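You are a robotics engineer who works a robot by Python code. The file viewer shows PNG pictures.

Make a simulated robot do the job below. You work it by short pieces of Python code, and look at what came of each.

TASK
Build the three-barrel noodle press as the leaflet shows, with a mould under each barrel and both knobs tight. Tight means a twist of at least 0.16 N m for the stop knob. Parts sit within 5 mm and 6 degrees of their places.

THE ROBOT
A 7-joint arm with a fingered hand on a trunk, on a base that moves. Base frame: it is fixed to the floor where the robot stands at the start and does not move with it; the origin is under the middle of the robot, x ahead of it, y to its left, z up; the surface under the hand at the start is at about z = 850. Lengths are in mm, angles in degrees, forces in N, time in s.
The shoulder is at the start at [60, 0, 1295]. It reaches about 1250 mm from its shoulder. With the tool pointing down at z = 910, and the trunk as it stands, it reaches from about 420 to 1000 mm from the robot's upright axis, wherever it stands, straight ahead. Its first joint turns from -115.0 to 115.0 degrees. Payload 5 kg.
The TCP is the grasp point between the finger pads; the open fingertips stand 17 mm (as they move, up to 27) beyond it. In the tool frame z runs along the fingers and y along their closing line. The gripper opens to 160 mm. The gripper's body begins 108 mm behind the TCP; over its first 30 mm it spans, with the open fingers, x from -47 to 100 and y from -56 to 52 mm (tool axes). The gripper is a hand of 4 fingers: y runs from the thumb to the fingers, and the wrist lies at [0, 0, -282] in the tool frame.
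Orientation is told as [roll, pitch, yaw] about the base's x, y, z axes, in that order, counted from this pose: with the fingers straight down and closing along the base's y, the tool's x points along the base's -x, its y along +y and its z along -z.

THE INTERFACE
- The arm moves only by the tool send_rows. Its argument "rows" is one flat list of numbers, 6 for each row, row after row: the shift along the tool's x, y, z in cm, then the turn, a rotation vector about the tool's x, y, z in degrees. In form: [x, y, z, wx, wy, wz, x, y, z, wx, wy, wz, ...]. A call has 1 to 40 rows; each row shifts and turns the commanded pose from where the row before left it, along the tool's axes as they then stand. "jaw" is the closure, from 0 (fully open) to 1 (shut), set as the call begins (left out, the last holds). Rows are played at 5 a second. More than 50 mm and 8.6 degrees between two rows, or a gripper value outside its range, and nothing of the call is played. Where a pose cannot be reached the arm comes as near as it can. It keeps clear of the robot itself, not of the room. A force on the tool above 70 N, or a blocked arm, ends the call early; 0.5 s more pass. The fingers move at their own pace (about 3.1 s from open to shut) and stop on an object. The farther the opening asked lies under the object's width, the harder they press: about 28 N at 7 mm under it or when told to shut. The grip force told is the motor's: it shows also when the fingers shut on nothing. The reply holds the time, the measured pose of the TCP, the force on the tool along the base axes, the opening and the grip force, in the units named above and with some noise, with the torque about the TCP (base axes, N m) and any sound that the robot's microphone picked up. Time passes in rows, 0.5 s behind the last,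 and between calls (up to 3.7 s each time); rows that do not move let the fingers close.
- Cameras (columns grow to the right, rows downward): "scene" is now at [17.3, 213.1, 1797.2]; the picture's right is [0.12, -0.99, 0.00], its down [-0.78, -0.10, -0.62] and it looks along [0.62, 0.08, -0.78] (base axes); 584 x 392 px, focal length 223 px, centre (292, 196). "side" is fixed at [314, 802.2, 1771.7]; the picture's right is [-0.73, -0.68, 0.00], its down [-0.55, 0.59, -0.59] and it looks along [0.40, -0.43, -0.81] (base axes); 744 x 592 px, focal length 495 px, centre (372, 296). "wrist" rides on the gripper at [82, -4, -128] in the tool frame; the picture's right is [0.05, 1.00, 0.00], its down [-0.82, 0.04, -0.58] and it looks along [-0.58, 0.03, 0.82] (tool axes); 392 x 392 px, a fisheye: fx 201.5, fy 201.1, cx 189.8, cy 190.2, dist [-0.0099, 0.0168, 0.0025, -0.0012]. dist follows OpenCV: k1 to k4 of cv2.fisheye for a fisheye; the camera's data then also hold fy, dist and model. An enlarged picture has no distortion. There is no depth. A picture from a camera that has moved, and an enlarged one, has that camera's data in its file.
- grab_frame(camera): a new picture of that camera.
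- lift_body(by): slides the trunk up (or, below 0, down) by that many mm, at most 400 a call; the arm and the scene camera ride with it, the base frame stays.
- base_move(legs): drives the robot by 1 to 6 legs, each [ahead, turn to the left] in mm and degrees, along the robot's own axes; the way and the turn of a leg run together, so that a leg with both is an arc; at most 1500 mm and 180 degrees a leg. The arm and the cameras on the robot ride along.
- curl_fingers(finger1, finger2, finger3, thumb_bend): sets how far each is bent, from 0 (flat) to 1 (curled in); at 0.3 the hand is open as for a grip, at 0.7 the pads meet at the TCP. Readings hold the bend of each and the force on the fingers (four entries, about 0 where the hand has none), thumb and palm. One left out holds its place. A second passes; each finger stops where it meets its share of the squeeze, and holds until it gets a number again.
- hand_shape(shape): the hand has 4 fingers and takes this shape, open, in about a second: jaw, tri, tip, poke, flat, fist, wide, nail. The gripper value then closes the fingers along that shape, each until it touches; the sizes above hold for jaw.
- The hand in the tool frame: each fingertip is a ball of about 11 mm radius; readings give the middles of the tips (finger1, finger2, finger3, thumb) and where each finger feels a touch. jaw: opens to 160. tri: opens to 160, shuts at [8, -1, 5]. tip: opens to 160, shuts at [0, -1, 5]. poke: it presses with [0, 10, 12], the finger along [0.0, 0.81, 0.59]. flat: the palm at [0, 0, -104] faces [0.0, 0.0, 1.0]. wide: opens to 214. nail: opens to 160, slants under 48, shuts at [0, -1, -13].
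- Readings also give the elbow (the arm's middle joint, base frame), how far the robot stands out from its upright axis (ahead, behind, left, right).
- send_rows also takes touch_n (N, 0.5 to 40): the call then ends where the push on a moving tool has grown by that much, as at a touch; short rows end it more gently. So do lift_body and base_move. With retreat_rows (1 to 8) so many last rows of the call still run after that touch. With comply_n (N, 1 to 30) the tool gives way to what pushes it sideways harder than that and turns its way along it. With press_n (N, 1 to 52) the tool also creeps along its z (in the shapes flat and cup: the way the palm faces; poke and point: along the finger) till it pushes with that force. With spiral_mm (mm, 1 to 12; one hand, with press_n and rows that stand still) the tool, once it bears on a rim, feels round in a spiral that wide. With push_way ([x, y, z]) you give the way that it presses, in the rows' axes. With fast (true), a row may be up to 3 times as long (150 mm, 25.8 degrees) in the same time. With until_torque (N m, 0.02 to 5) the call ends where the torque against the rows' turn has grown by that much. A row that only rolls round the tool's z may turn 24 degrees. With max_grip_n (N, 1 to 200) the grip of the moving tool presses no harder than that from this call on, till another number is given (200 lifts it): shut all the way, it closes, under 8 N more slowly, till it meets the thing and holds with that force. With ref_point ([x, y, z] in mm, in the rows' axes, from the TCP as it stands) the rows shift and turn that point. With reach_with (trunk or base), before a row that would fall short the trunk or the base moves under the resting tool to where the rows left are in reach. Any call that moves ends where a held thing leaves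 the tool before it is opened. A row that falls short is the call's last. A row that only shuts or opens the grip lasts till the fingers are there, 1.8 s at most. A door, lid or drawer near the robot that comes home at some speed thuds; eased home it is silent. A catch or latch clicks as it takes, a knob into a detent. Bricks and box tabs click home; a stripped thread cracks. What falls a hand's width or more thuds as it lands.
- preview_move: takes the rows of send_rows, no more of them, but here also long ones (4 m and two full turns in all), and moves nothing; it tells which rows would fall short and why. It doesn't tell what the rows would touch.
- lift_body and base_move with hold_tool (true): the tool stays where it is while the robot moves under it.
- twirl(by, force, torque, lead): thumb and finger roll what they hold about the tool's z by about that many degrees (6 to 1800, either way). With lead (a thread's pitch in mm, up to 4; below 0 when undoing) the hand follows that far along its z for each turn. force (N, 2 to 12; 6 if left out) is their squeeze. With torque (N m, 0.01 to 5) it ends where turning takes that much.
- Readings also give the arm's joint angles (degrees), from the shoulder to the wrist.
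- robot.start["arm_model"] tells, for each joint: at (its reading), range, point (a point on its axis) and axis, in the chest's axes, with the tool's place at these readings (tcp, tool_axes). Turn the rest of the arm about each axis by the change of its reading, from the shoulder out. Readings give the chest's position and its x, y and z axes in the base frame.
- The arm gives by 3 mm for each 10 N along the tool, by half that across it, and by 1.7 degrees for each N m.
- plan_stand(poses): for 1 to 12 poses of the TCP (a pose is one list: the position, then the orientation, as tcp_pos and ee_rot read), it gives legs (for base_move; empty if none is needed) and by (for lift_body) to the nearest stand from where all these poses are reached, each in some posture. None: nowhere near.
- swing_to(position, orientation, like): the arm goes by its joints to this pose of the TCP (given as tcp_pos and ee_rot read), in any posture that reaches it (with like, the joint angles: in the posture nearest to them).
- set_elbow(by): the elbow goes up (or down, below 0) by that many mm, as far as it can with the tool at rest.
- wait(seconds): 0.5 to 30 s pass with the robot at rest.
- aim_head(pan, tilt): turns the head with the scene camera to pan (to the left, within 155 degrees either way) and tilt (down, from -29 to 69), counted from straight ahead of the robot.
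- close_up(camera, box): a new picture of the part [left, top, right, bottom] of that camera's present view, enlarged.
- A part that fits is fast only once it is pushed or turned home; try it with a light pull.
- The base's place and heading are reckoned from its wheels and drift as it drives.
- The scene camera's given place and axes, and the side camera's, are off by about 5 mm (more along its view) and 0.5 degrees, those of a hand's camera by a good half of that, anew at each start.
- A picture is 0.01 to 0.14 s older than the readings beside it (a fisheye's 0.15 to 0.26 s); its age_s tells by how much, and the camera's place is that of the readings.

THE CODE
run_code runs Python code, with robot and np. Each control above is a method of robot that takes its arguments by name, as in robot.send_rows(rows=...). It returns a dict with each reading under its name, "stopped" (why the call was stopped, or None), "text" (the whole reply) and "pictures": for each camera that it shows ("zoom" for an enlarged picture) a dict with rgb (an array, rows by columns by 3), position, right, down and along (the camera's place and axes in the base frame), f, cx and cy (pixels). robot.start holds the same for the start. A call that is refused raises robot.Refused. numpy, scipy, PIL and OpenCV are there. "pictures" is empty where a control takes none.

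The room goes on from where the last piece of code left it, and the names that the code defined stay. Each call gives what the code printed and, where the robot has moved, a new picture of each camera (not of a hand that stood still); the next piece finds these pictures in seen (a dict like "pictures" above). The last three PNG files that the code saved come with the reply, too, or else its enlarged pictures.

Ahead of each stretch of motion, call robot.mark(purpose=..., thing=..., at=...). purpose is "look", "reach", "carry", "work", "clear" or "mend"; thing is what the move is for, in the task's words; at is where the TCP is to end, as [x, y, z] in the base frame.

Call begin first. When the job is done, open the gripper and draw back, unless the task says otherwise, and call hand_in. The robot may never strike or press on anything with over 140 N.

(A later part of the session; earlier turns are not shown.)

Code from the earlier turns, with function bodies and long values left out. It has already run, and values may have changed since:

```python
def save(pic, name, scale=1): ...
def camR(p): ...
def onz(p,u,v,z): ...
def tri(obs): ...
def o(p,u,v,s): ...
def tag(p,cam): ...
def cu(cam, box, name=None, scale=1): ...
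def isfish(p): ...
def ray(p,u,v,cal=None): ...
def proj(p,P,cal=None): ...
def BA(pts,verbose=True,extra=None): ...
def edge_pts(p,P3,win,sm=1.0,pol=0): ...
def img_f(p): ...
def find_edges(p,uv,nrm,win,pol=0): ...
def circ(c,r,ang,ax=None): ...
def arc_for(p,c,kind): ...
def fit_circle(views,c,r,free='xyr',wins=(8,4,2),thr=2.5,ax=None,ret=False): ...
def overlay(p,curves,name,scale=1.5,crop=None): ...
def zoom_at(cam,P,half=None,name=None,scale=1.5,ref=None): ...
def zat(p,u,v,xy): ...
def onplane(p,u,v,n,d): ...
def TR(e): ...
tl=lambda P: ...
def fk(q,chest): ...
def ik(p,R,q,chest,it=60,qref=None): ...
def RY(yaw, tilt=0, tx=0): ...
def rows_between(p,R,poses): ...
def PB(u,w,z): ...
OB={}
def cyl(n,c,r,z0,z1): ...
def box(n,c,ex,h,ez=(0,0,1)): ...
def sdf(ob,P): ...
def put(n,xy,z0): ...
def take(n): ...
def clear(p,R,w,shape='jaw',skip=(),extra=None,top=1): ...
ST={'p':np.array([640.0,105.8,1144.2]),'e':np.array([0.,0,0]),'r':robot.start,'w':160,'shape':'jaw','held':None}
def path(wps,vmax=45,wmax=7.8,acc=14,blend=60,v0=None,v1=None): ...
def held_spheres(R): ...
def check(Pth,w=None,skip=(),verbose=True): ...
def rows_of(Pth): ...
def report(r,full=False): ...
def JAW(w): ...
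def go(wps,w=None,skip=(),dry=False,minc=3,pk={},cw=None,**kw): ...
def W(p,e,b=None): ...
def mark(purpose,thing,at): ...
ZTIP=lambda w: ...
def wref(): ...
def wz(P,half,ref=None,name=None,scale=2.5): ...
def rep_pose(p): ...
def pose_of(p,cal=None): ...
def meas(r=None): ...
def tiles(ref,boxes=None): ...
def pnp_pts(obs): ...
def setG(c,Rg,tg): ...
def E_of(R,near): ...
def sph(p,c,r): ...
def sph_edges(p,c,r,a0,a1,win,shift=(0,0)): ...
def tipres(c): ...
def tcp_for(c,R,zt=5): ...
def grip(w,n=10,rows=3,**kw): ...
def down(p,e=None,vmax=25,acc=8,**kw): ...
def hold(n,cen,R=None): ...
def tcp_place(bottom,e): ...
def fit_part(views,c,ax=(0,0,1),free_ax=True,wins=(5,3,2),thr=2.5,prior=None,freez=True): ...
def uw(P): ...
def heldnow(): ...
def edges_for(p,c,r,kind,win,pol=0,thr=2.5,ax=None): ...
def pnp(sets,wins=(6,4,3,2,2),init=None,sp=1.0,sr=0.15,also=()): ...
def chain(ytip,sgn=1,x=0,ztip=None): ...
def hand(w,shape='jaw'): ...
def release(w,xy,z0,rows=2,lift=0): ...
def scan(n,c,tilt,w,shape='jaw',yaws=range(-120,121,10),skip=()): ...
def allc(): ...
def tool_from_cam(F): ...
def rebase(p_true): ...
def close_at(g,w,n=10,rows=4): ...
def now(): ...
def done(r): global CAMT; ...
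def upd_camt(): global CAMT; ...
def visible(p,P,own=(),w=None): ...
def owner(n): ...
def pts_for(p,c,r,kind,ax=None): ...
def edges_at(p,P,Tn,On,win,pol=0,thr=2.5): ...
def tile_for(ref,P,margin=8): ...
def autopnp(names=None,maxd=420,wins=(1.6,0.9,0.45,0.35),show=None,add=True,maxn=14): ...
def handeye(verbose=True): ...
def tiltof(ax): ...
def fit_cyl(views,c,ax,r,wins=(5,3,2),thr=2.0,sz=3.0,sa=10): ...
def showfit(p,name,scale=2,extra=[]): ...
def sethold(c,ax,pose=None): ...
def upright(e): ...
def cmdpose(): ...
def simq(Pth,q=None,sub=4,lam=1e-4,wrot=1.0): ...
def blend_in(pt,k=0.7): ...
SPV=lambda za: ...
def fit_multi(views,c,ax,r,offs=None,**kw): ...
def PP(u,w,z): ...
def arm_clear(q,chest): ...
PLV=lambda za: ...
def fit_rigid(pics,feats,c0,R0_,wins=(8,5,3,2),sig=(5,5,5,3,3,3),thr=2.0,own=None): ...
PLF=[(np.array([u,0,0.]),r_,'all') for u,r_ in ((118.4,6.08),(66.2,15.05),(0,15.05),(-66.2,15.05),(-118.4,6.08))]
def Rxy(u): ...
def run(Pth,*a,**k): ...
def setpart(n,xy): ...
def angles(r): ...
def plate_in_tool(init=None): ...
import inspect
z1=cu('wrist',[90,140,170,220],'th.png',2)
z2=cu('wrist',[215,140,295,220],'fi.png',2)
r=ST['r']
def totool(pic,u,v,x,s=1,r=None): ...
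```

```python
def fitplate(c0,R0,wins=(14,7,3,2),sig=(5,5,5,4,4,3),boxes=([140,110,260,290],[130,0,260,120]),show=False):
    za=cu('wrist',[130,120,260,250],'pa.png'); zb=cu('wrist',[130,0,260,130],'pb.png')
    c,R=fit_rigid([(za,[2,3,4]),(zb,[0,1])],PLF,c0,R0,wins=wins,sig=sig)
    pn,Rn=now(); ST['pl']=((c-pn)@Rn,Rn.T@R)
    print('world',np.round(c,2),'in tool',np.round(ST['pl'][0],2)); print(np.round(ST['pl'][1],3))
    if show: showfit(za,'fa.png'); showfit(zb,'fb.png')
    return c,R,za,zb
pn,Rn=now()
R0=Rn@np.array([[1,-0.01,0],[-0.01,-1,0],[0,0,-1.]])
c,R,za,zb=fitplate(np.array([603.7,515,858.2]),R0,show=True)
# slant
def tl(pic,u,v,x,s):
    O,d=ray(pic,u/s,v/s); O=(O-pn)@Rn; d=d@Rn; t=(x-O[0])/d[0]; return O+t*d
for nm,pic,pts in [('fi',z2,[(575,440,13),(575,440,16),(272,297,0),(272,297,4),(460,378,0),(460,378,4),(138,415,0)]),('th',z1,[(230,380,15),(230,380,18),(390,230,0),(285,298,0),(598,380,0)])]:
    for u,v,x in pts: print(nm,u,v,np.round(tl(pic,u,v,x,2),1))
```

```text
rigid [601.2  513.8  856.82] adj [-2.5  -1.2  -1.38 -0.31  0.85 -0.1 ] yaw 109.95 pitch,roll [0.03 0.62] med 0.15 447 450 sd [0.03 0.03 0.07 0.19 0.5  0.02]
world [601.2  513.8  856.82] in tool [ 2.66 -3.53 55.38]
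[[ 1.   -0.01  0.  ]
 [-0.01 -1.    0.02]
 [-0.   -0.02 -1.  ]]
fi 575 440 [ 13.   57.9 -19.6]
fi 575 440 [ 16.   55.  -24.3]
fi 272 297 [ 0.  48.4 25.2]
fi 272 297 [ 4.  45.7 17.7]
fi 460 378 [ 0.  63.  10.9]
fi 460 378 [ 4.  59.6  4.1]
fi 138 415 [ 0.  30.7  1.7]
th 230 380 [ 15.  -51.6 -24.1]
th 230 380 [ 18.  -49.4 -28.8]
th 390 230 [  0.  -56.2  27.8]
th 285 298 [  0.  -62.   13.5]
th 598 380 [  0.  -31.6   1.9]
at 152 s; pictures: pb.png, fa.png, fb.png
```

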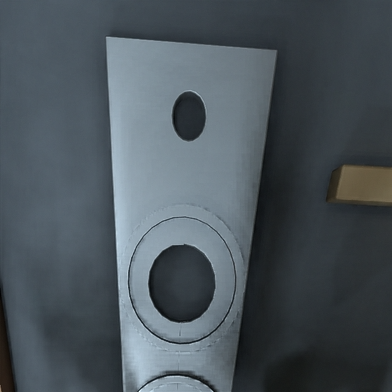

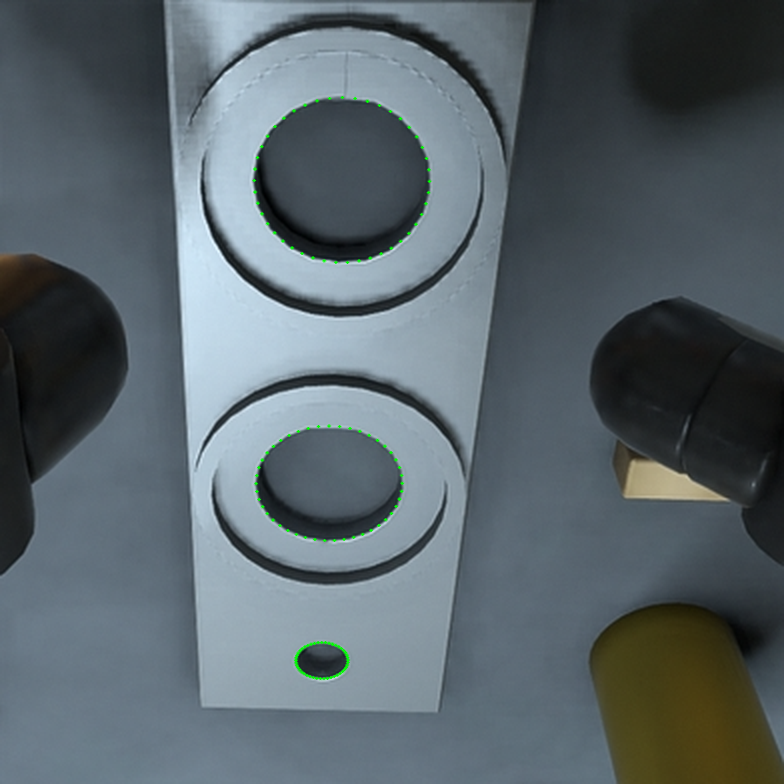

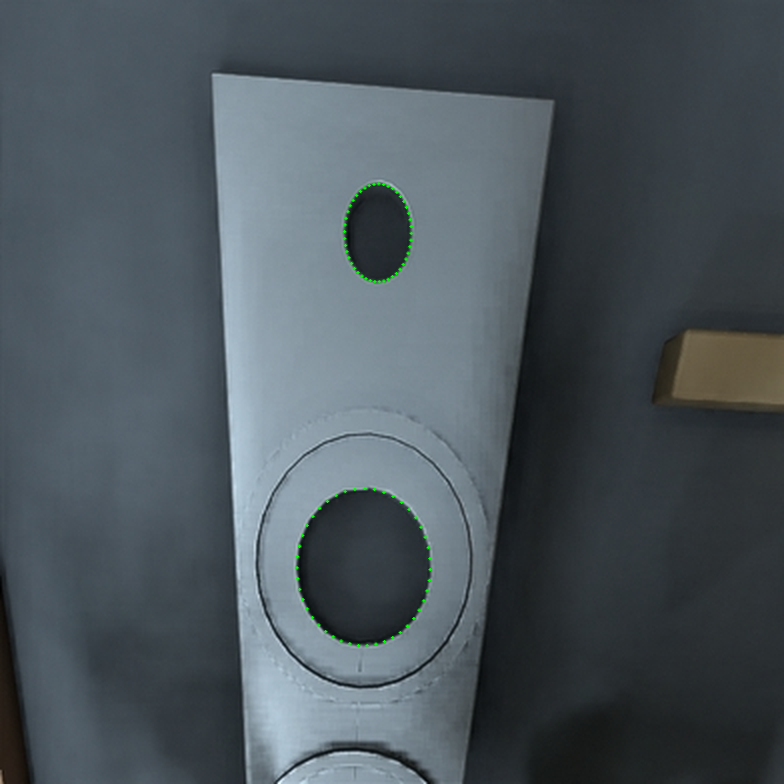

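```python
def pressrows(w,n=3,press=3,grip=None,**kw):
    k=dict(rows=[0]*6*n,jaw=1-w/160,press_n=press); 
    if grip: k['max_grip_n']=grip
    k.update(kw)
    r=robot.send_rows(**k); done(r); ST['w']=w
    ST['p']=meas()[0].copy()
    print('t',r['t'],'stop',r['stopped'],'tcp',np.round(meas()[0],1),'F',r.get('mean force'),r['contact_force'],'w',r['gripper_width'],'g',r['grasp_force'])
    print('   tips',r['fingertips'][1],r['fingertips'][3],'ff',r['finger forces'],[l for l in r['text'].split('\n') if 'touch' in l or 'sound' in l or 'press' in l])
    return r
pn,Rn=now()
tgt=ST['p']+Rn@np.array([2.3,-3.3,0])+np.array([0,0,-42.])
mark('reach','metal plate',tgt)
r=go([W(tgt,ST['e'])],w=62,skip=('plate','dieC','table'),pk=dict(vmax=20,acc=6),still=1)
r=pressrows(62,n=4,press=3,grip=7)
```

```text
rows 5 hand [(17.1, 'stick1', 4, [-36.0, 122.0, -2.0]), (46.8, 'beam', 0, [0.0, -44.0, 4.0])] arm (212.4, 'brh0', 6) q_end [-56.  48. -19.  89.  19.  46.  10.] j7 10 11 ikerr 0.0
t 153.5 stop: None | tcp [600.14 511.67 870.5 ] dp [ 0.27 -2.88 -2.37] drot [ 0.09 -0.28  0.03] | F [0.3, -0.2, 0.6] T [0.01, -0.01, -0.01] | w 61.9 grip 0.0
   tips [[29.4, 125.3, -15.1], [-0.2, 41.1, -0.3], [-30.0, 120.8, -11.0], [-0.1, -43.2, -3.0]] ff [0.0, 0.1, 0.0, 0.0, 0.0, 0.1] q [-55.7, 48.1, -18.4, 89.4, 19.0, 45.2, 10.0] chest [0.1, 0.1, 1145.8] armclear (227.7, 'wall', 11)
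   > joints allow a turn about the tool's z of: [190.0, -240.0]
t 154.8 stop None tcp [601.4 513.1 865.7] F [0.02, 0.05, -0.28] [-0.2, -0.2, -0.2] w 62.2 g 0.0
   tips [-0.2, 41.1, -0.3] [-0.1, -43.2, -3.0] ff [0.0, 0.0, 0.0, 0.0, 0.1, 0.0] []
at 155 s; pictures: scene, wrist, side
```

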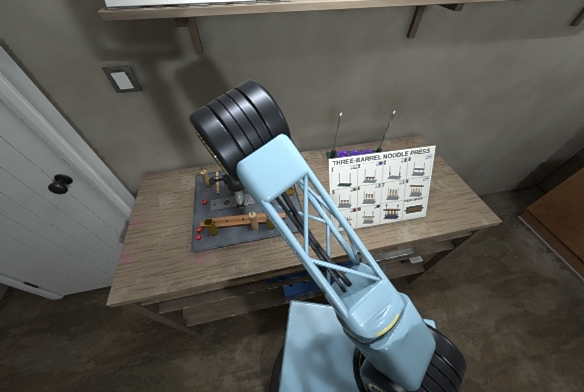

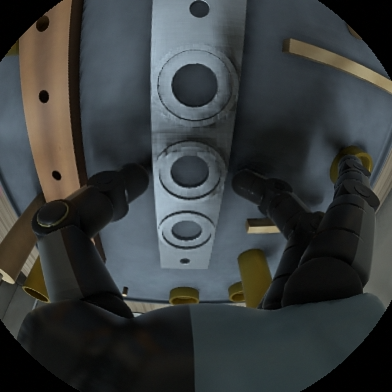

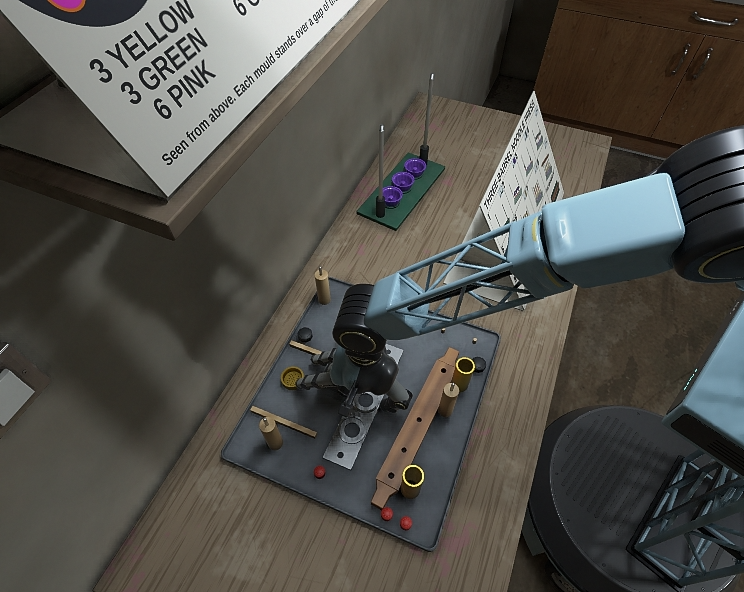

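```python
zs=cu('side',[270,320,350,400],'s1.png',1.5)
zw=cu('wrist',[235,120,385,270],'w1.png',2)
pn,Rn=now(); print(pn)
for t_ in ST['r']['fingertips']: print(np.round(pn+Rn@np.array(t_),1))
print(OB['stick1']); print(OB['dieC'])
zq=cu('wrist',[120,130,260,270],'w2.png',2)
```

```text
[603.   513.22 867.22]
[711.3 582.6 882.9]
[641.8 526.7 867.7]
[728.3 525.9 881.4]
[562.3 498.7 870. ]
('b', array([742. , 504.5, 858.5]), array([[ 0.94, -0.35,  0.  ],
       [ 0.35,  0.94,  0.  ],
       [ 0.  ,  0.  ,  1.  ]]), array([70. ,  5. ,  6.5]))
('c', array([725.2 , 576.88]), 23, 852.2, 867.5)
at 155 s; pictures: s1.png, w1.png, w2.png
```

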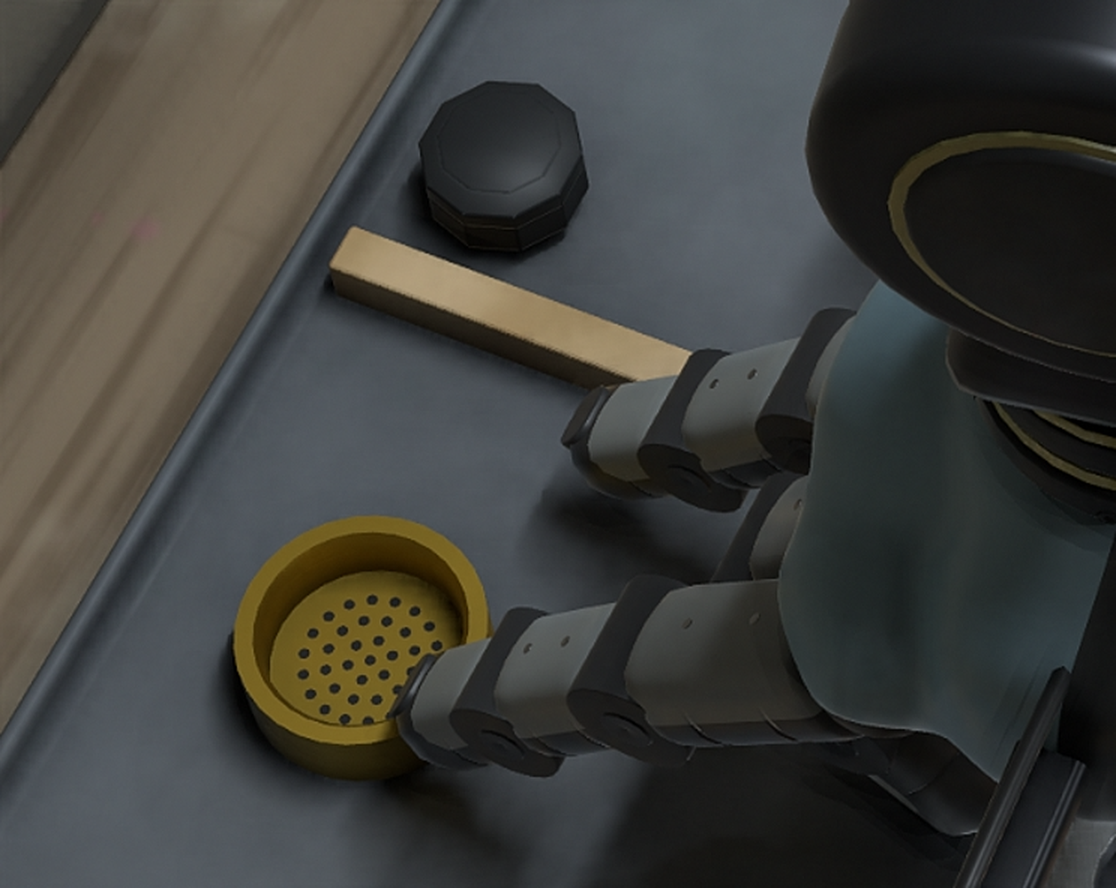

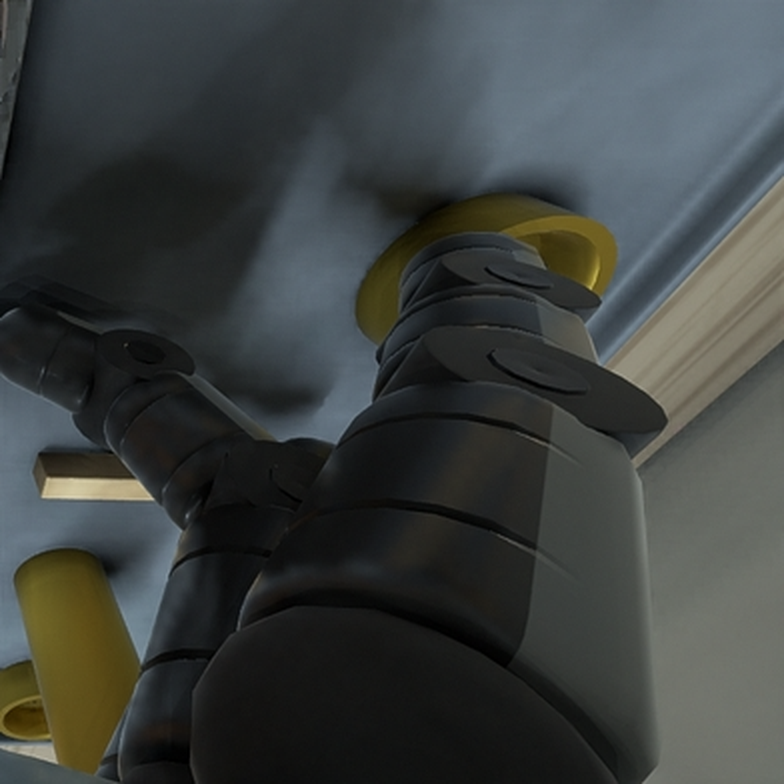

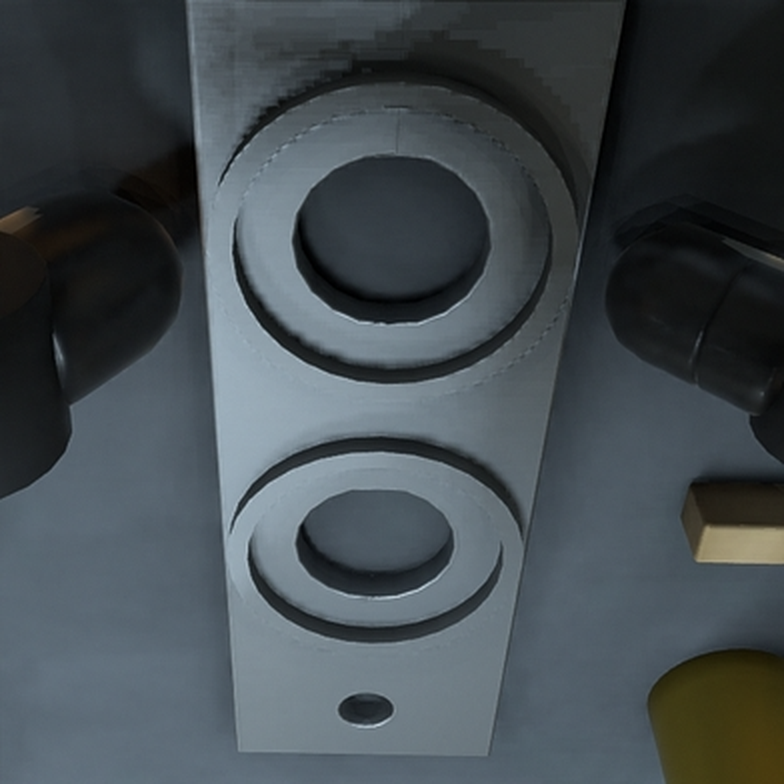

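```python
dC=onz(zs,362/1.5,628/1.5,867.5); print(dC)
r=pressrows(58,n=7,press=3,grip=7)
```

```text
[743.32 581.39 867.5 ]
t 156.3 stop None tcp [602.3 512.7 861.6] F [0.18, 0.04, 0.66] [0.2, -0.8, 4.1] w 57.6 g 0.0
   tips [-0.2, 39.5, -4.2] [0.5, -40.1, -6.8] ff [0.0, 0.0, 0.0, 0.0, 3.9, 0.0] ['touch: [-, -, -, [1.4, -40.5, 7.6]]']
at 156 s; pictures: scene, wrist, side
```

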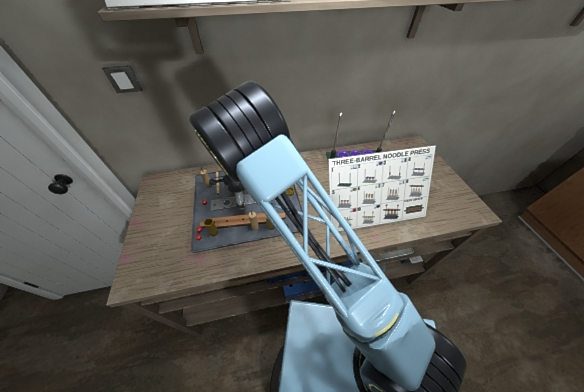

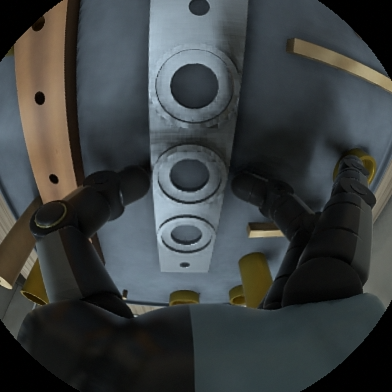

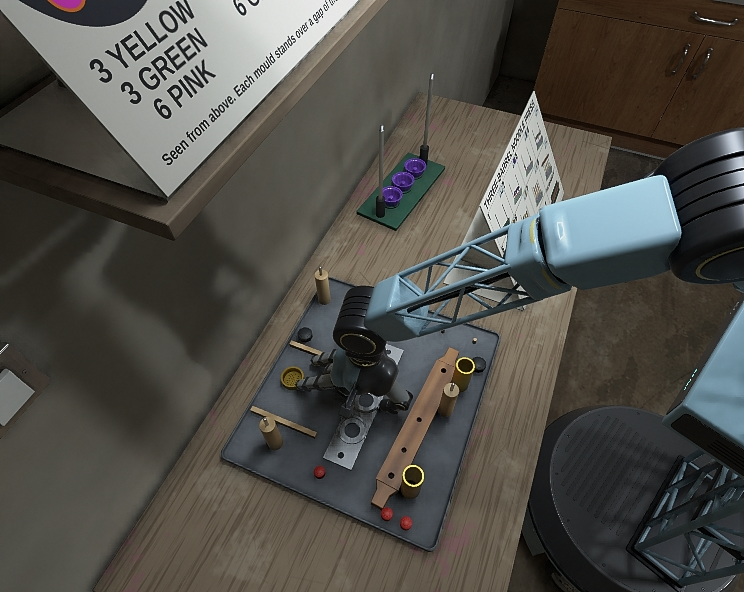

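```python
r=pressrows(53,n=6,press=3,grip=7)
zq=cu('wrist',[120,130,260,270],'w2.png',2)
```

```text
t 159.3 stop None tcp [602.4 513.7 857.8] F [0.25, -0.54, 2.41] [-0.1, -0.5, 1.3] w 52.8 g 1.2
   tips [-0.3, 36.2, -6.9] [0.1, -37.9, -10.5] ff [0.0, 0.7, 0.0, 0.0, 0.8, 0.0] ['touch: [-, [2.5, 27.0, -3.5], -, [2.1, -28.1, -6.3]]']
at 159 s; pictures: scene, wrist, side, w2.png
```

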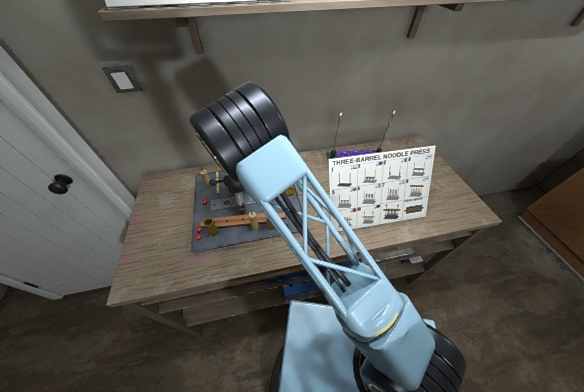

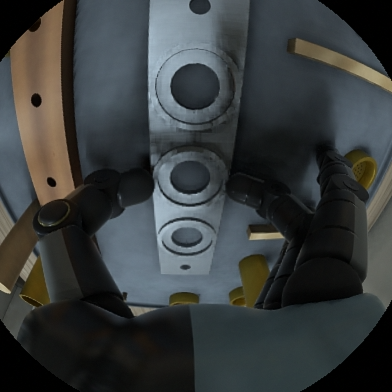

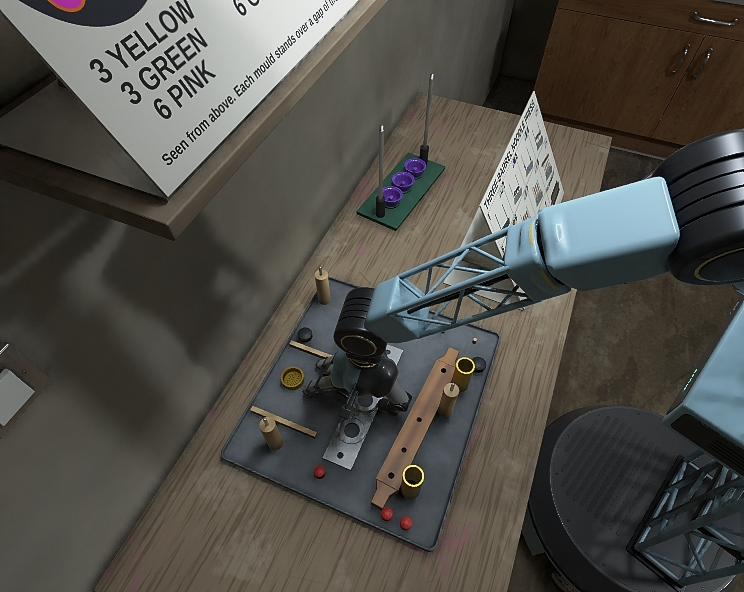

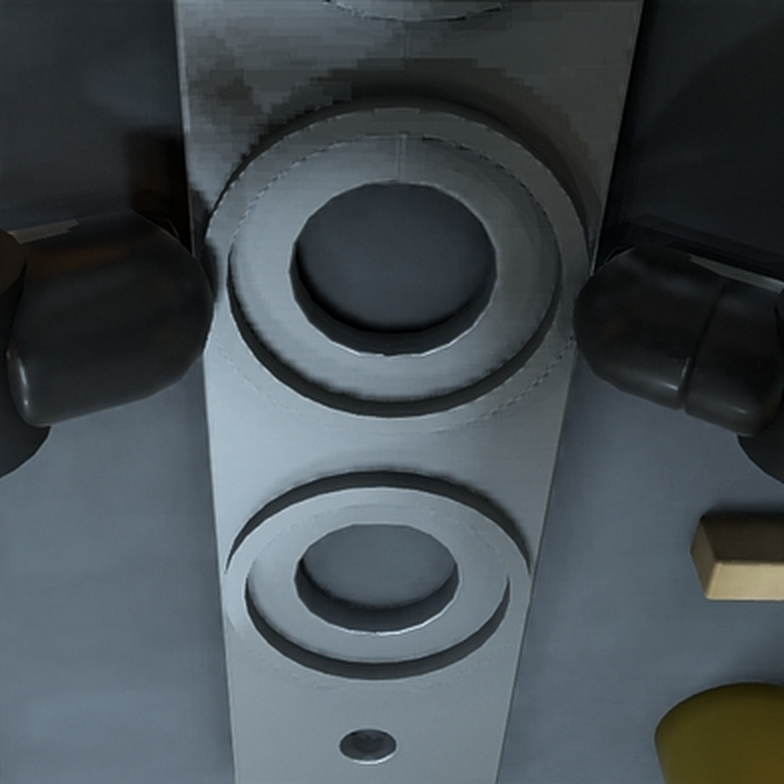

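```python
print(ST['r']['fingertips'])
r=pressrows(44,n=6,press=3,grip=7)
print(r['fingertips'])
zq=cu('wrist',[120,130,260,270],'w2.png',2)
```

```text
[[30.6, 112.9, -4.6], [-0.3, 36.2, -6.9], [-30.3, 112.4, -4.8], [0.1, -37.9, -10.5]]
t 161.1 stop None tcp [602.8 513.9 857.3] F [0.85, -0.76, 3.29] [1.1, -0.6, 2.3] w 51.6 g 5.1
   tips [-0.2, 35.0, -8.0] [0.0, -38.0, -10.9] ff [1.5, 3.4, 0.0, 0.0, 3.0, 0.0] ['touch: [[30.2, 110.4, 5.8], [0.8, 27.1, -3.0], -, [1.7, -27.3, -4.9]]']
[[29.9, 109.9, -4.0], [-0.2, 35.0, -8.0], [-29.1, 114.1, -5.1], [0.0, -38.0, -10.9]]
at 161 s; pictures: scene, wrist, side, w2.png
```

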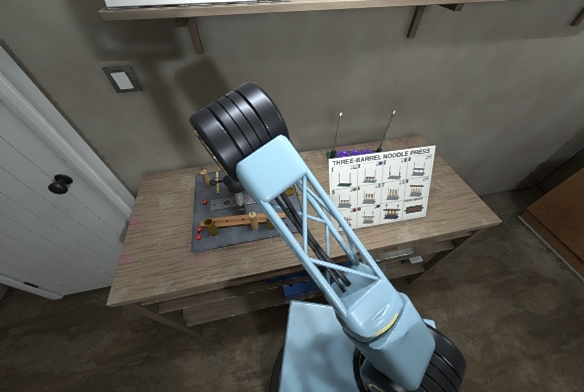

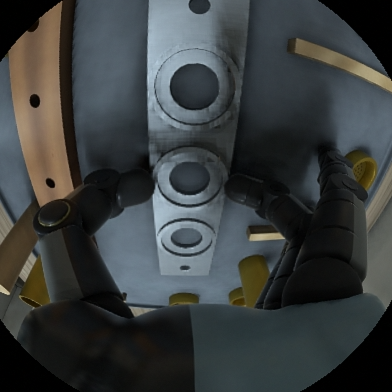

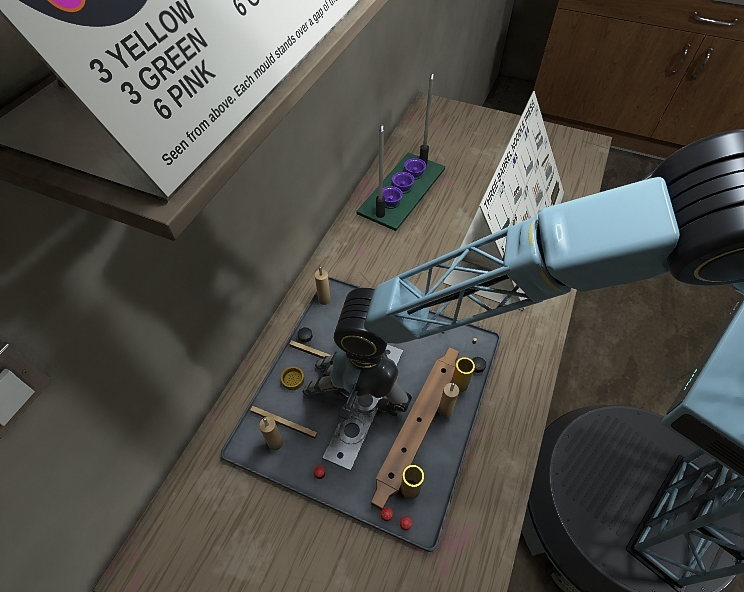

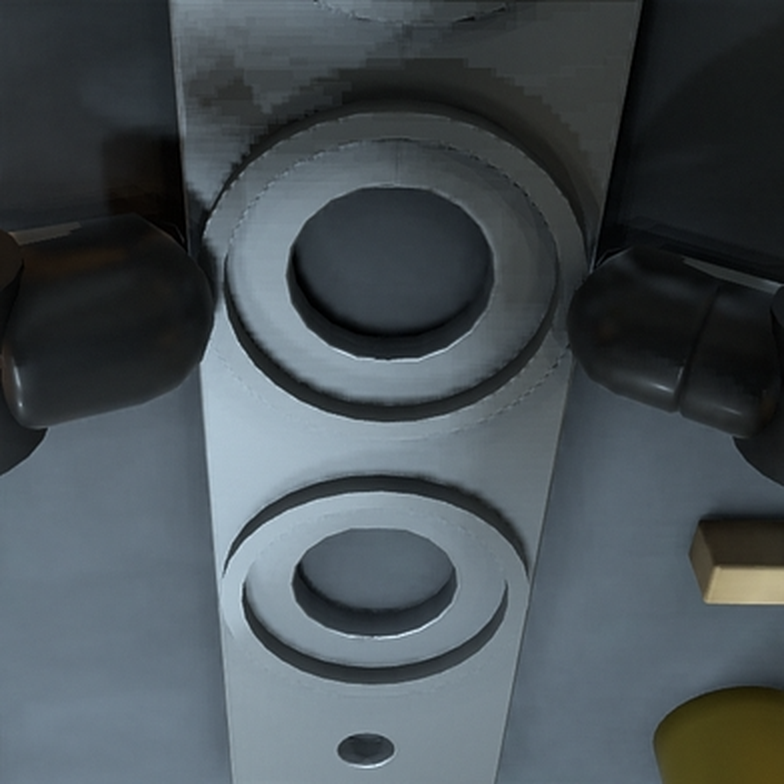

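```python
R0=RY(*ST['e']); R1=RY(ST['e'][0],2,0)
from scipy.spatial.transform import Rotation as Rot
print(np.degrees(Rot.from_matrix(R0.T@R1).as_rotvec()))
rv=np.degrees(Rot.from_matrix(R0.T@R1).as_rotvec())
sg=1 if rv[0]<0 else -1
rows=[0,0,0,-1,0,0]*2+[0]*6*5
r=pressrows(44,press=9,grip=7,rows=rows)
ST['e']=ST['e']+np.array([0,2*sg,0])
print(r['fingertips'], r['ee_rot'])
zq=cu('wrist',[120,130,260,270],'w2.png',2)
```

```text
[ 0. -2.  0.]
t 162.7 stop None tcp [599.5 513.6 855. ] F [0.2, -1.44, 7.33] [0.6, -1.0, 7.0] w 50.7 g 4.6
   tips [-0.4, 33.9, -9.4] [0.1, -36.6, -12.6] ff [0.9, 6.3, 0.1, 0.0, 4.5, 0.0] ['touch: [[29.9, 107.9, 6.3], [-1.8, 28.8, -0.8], -, [3.3, -28.3, -3.1]]']
[[30.6, 108.3, -2.4], [-0.4, 33.9, -9.4], [-29.1, 114.1, -5.1], [0.1, -36.6, -12.6]] [2.5, -0.2, -70.4]
at 163 s; pictures: scene, wrist, side, w2.png
```

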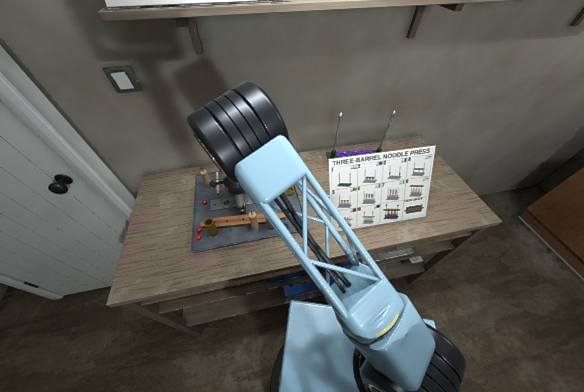

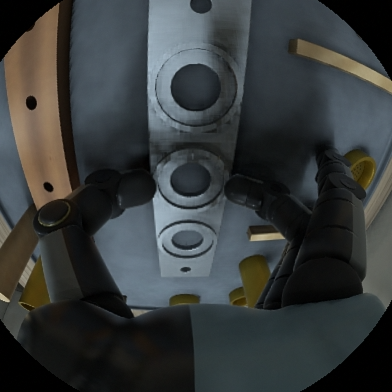

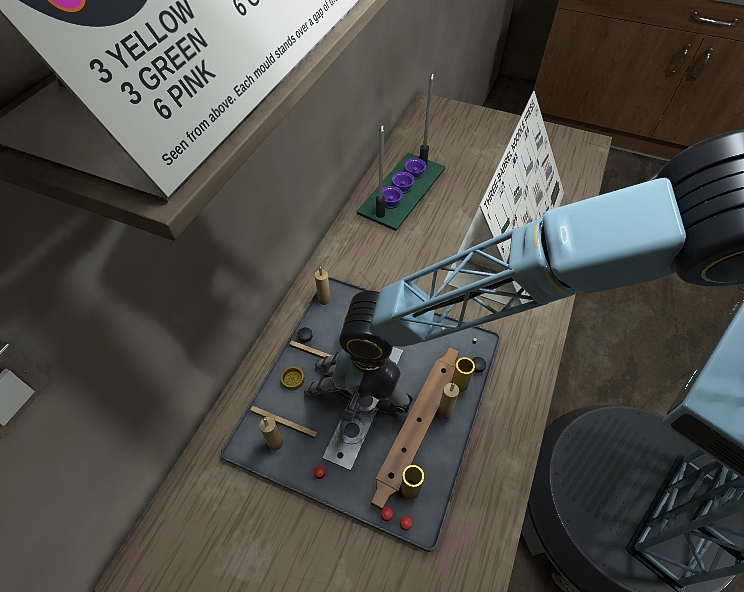

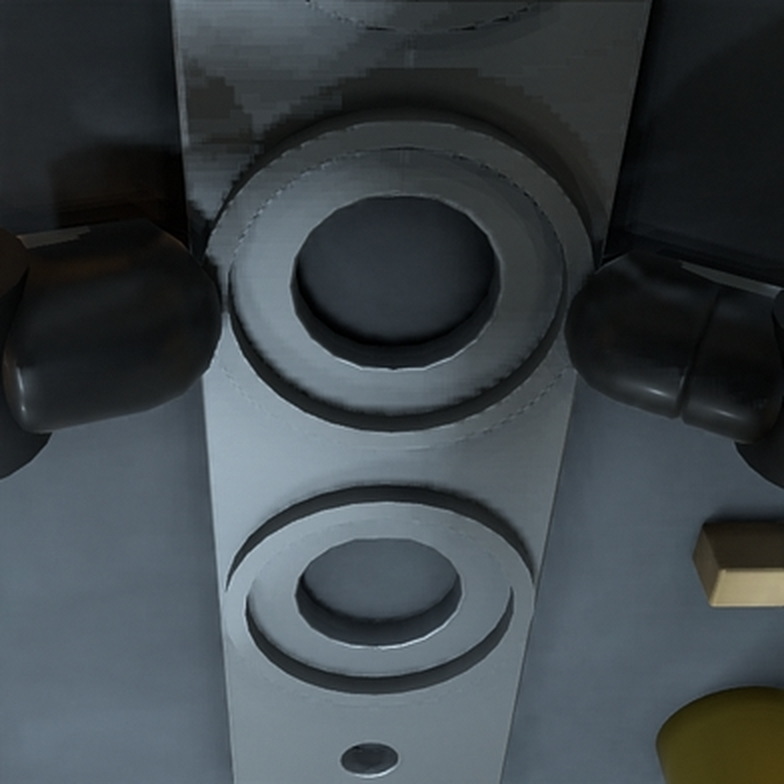

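```python
r=pressrows(0,n=8,press=6,grip=10)
print(r['fingertips'], r['ee_rot'])
zq=cu('wrist',[120,130,260,270],'w2.png',2)
z1=cu('wrist',[135,160,175,200],'th.png',2)
z2=cu('wrist',[210,160,250,200],'fi.png',2)
```

```text
t 164.5 stop None tcp [599.4 513.5 854.8] F [0.27, 0.63, 6.13] [0.0, 0.0, 5.9] w 50.3 g 4.7
   tips [-0.4, 33.9, -9.4] [0.1, -36.6, -12.6] ff [0.3, 6.5, 0.0, 0.0, 4.9, 0.0] ['touch: [[30.6, 110.0, 6.0], [-1.8, 29.0, -0.8], -, [2.4, -28.7, -2.5]]']
[[29.5, 109.5, -4.0], [-0.4, 33.9, -9.4], [-30.0, 110.7, -3.7], [0.1, -36.6, -12.6]] [2.5, -0.2, -70.4]
at 165 s; pictures: scene, wrist, side, w2.png, th.png, fi.png
```

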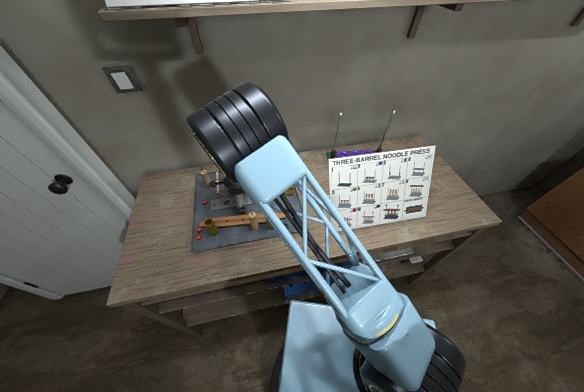

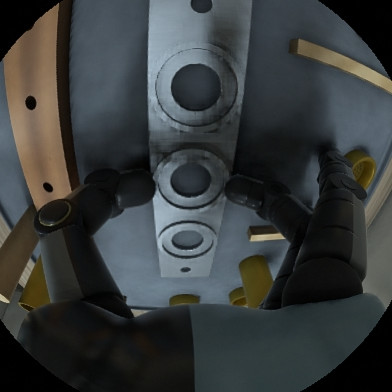

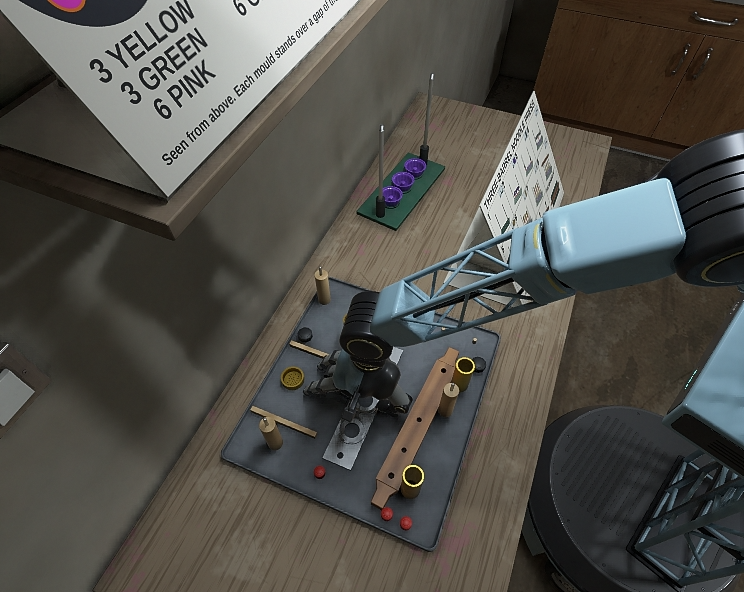

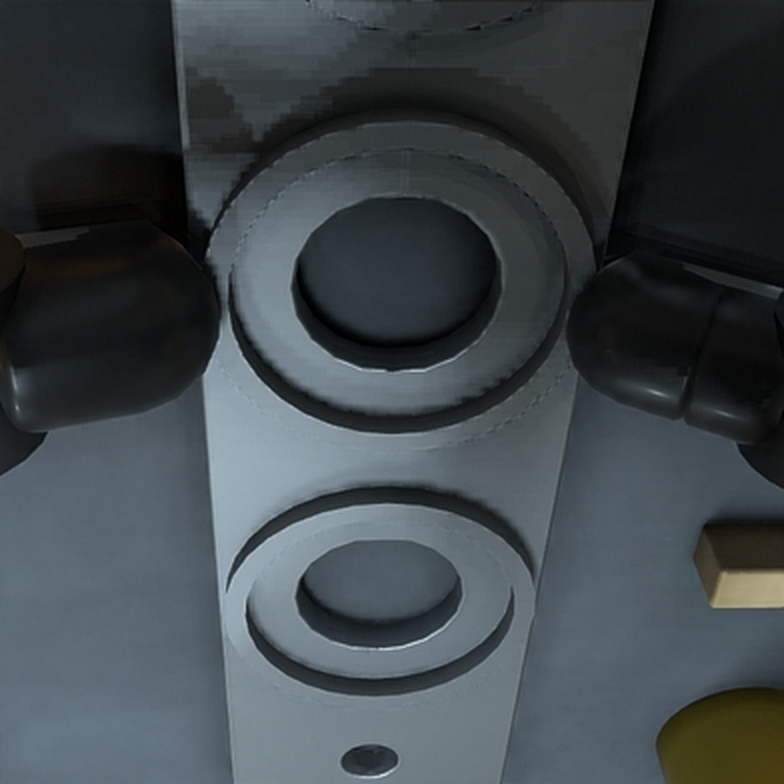

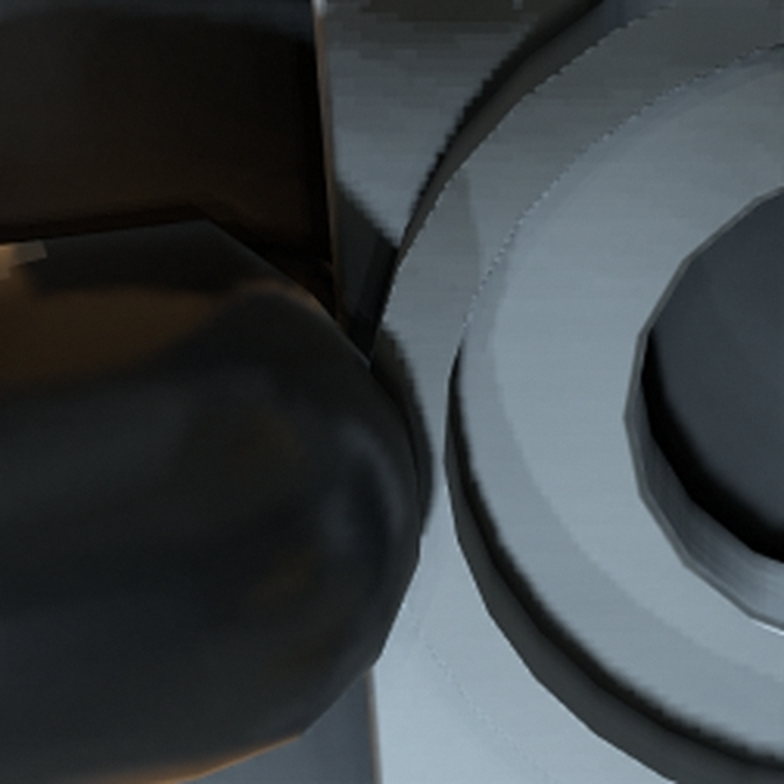

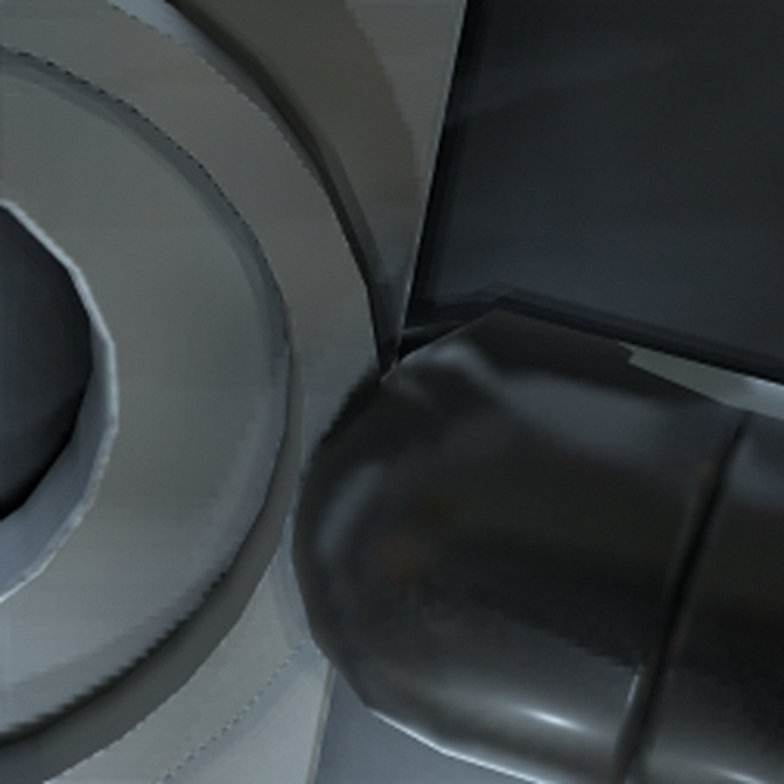

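```python
mark('carry','metal plate',ST['p']+np.array([0,0,14.]))
R=RY(*ST['e']); d=R.T@np.array([0,0,1.])
rows=[]
for s in [1.5,2.5,3,4,3,1.5]: rows+=list(d*s/10)+[0,0,0]
rows+=[0]*6*3
r=robot.send_rows(rows=rows); done(r); ST['p']=meas()[0].copy()
print(r['text'])
zq=cu('wrist',[120,130,260,270],'w2.png',2)
```

```text
t: 166.6
tcp_pos: [601.4, 512.2, 870.5]
ee_rot: [2.3, -0.2, -70.4]
contact_force: [0.1, 0.0, -2.4]
mean force: [-0.01, -0.03, -2.01]
torque: [-0.01, -0.04, -0.03]
gripper_width: 45.7
grasp_force: 10.0
shape: nail
bend: [0.26, 0.63, 0.27, 0.47]
finger forces: [0.1, 8.1, 0.1, 0.1, 8.2, 0.0]
fingertips: [[30.4, 95.1, 3.6], [0.3, 32.9, -10.7], [-30.4, 95.3, 4.7], [-0.8, -36.6, -12.8]]
touch: [-, [2.2, 27.4, -0.1], -, [2.3, -28.2, -1.8]]
joint angles: [-56.3, 47.6, -18.5, 91.0, 18.6, 42.4, 10.5]
elbow: [292.0, 323.4, 1449.3]
joints allow a turn about the tool's z of: [190.0, -240.0]
trunk travel left (down, up): [-500.0, 490.0]
robot x, y, heading: [0.3, -3.9, -0.2]
stands out: [718.0, 310.0, 612.0, 350.0]
chest position: [0.2, 0.2, 1145.8]
chest axes: [[1.0, 0.0, -0.0002], [0.0, 1.0, -0.0004], [0.0002, 0.0004, 1.0]]
head pan, tilt: [7.2, 51.5]
at 167 s; pictures: scene, wrist, side, w2.png
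```

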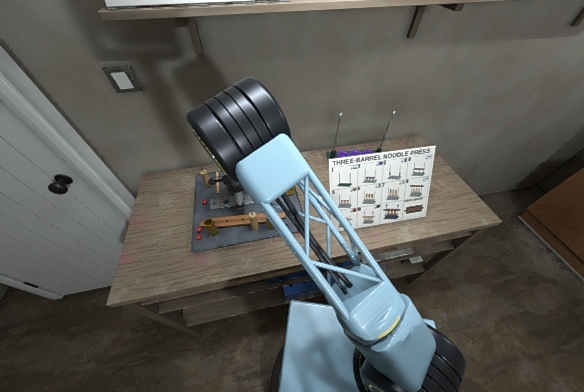

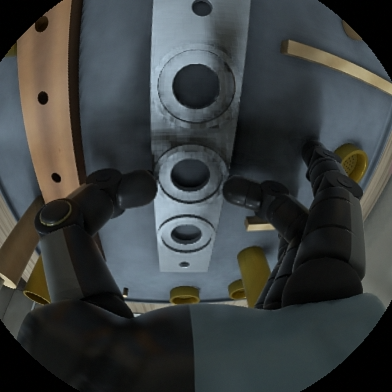

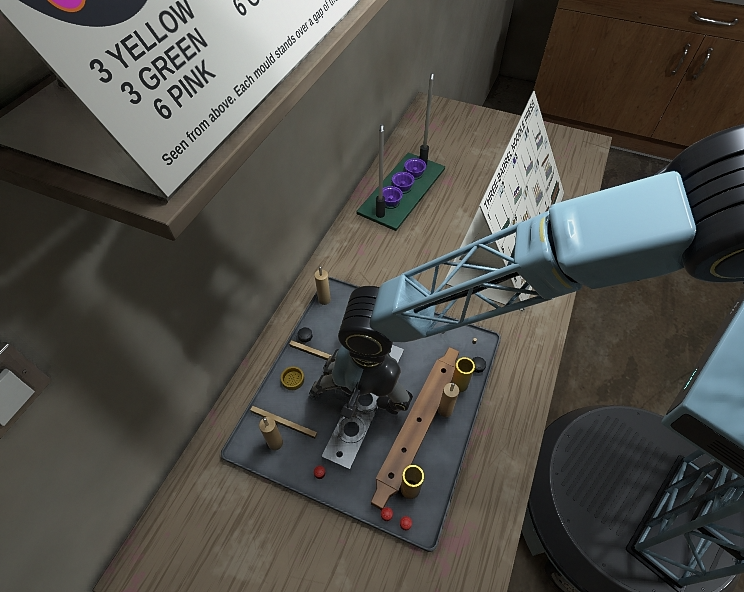

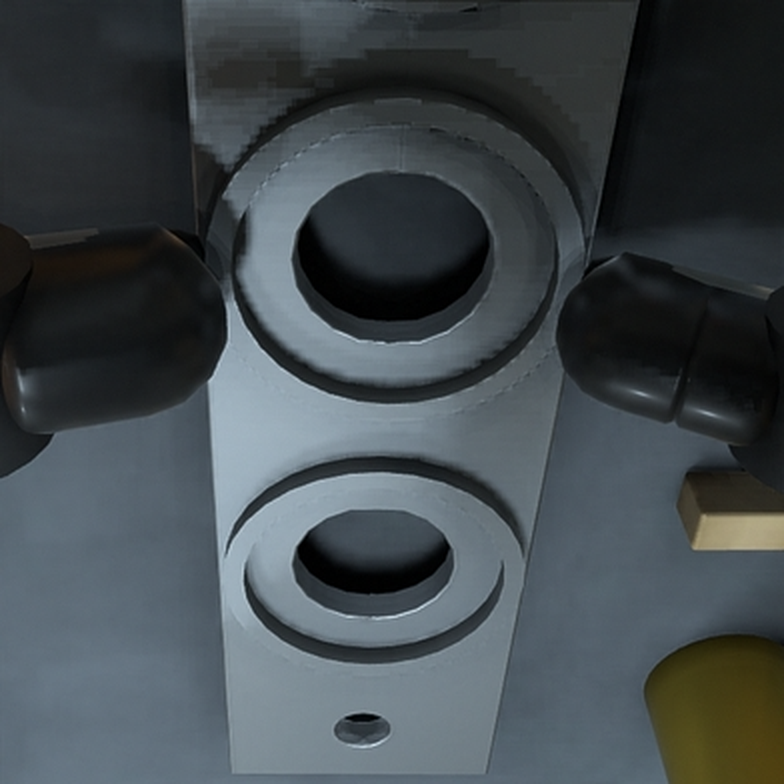

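```python
pn,Rn=now()
R0=RY(ST['e'][0],0,0)@np.array([[1,-0.01,0],[-0.01,-1,0],[0,0,-1.]])
c,R,za,zb=fitplate(pn+Rn@np.array([2,0,2.]),R0,show=False)
z1=cu('wrist',[135,160,175,200],'th.png',2)
z2=cu('wrist',[210,160,250,200],'fi.png',2)
zs=cu('side',[310,340,420,480],'s1.png',1.5)
```

```text
rigid [601.29 514.12 865.28] adj [ 0.29 -1.28 -2.6   0.13 -0.3  -0.52] yaw 109.45 pitch,roll [ 0.02 -0.33] med 0.24 344 360 sd [0.03 0.03 0.05 0.13 0.35 0.02]
world [601.29 514.12 865.28] in tool [ 0.7  -0.26  4.6 ]
[[ 1.   -0.   -0.  ]
 [-0.   -1.    0.03]
 [-0.   -0.03 -1.  ]]
at 167 s; pictures: th.png, fi.png, s1.png
```

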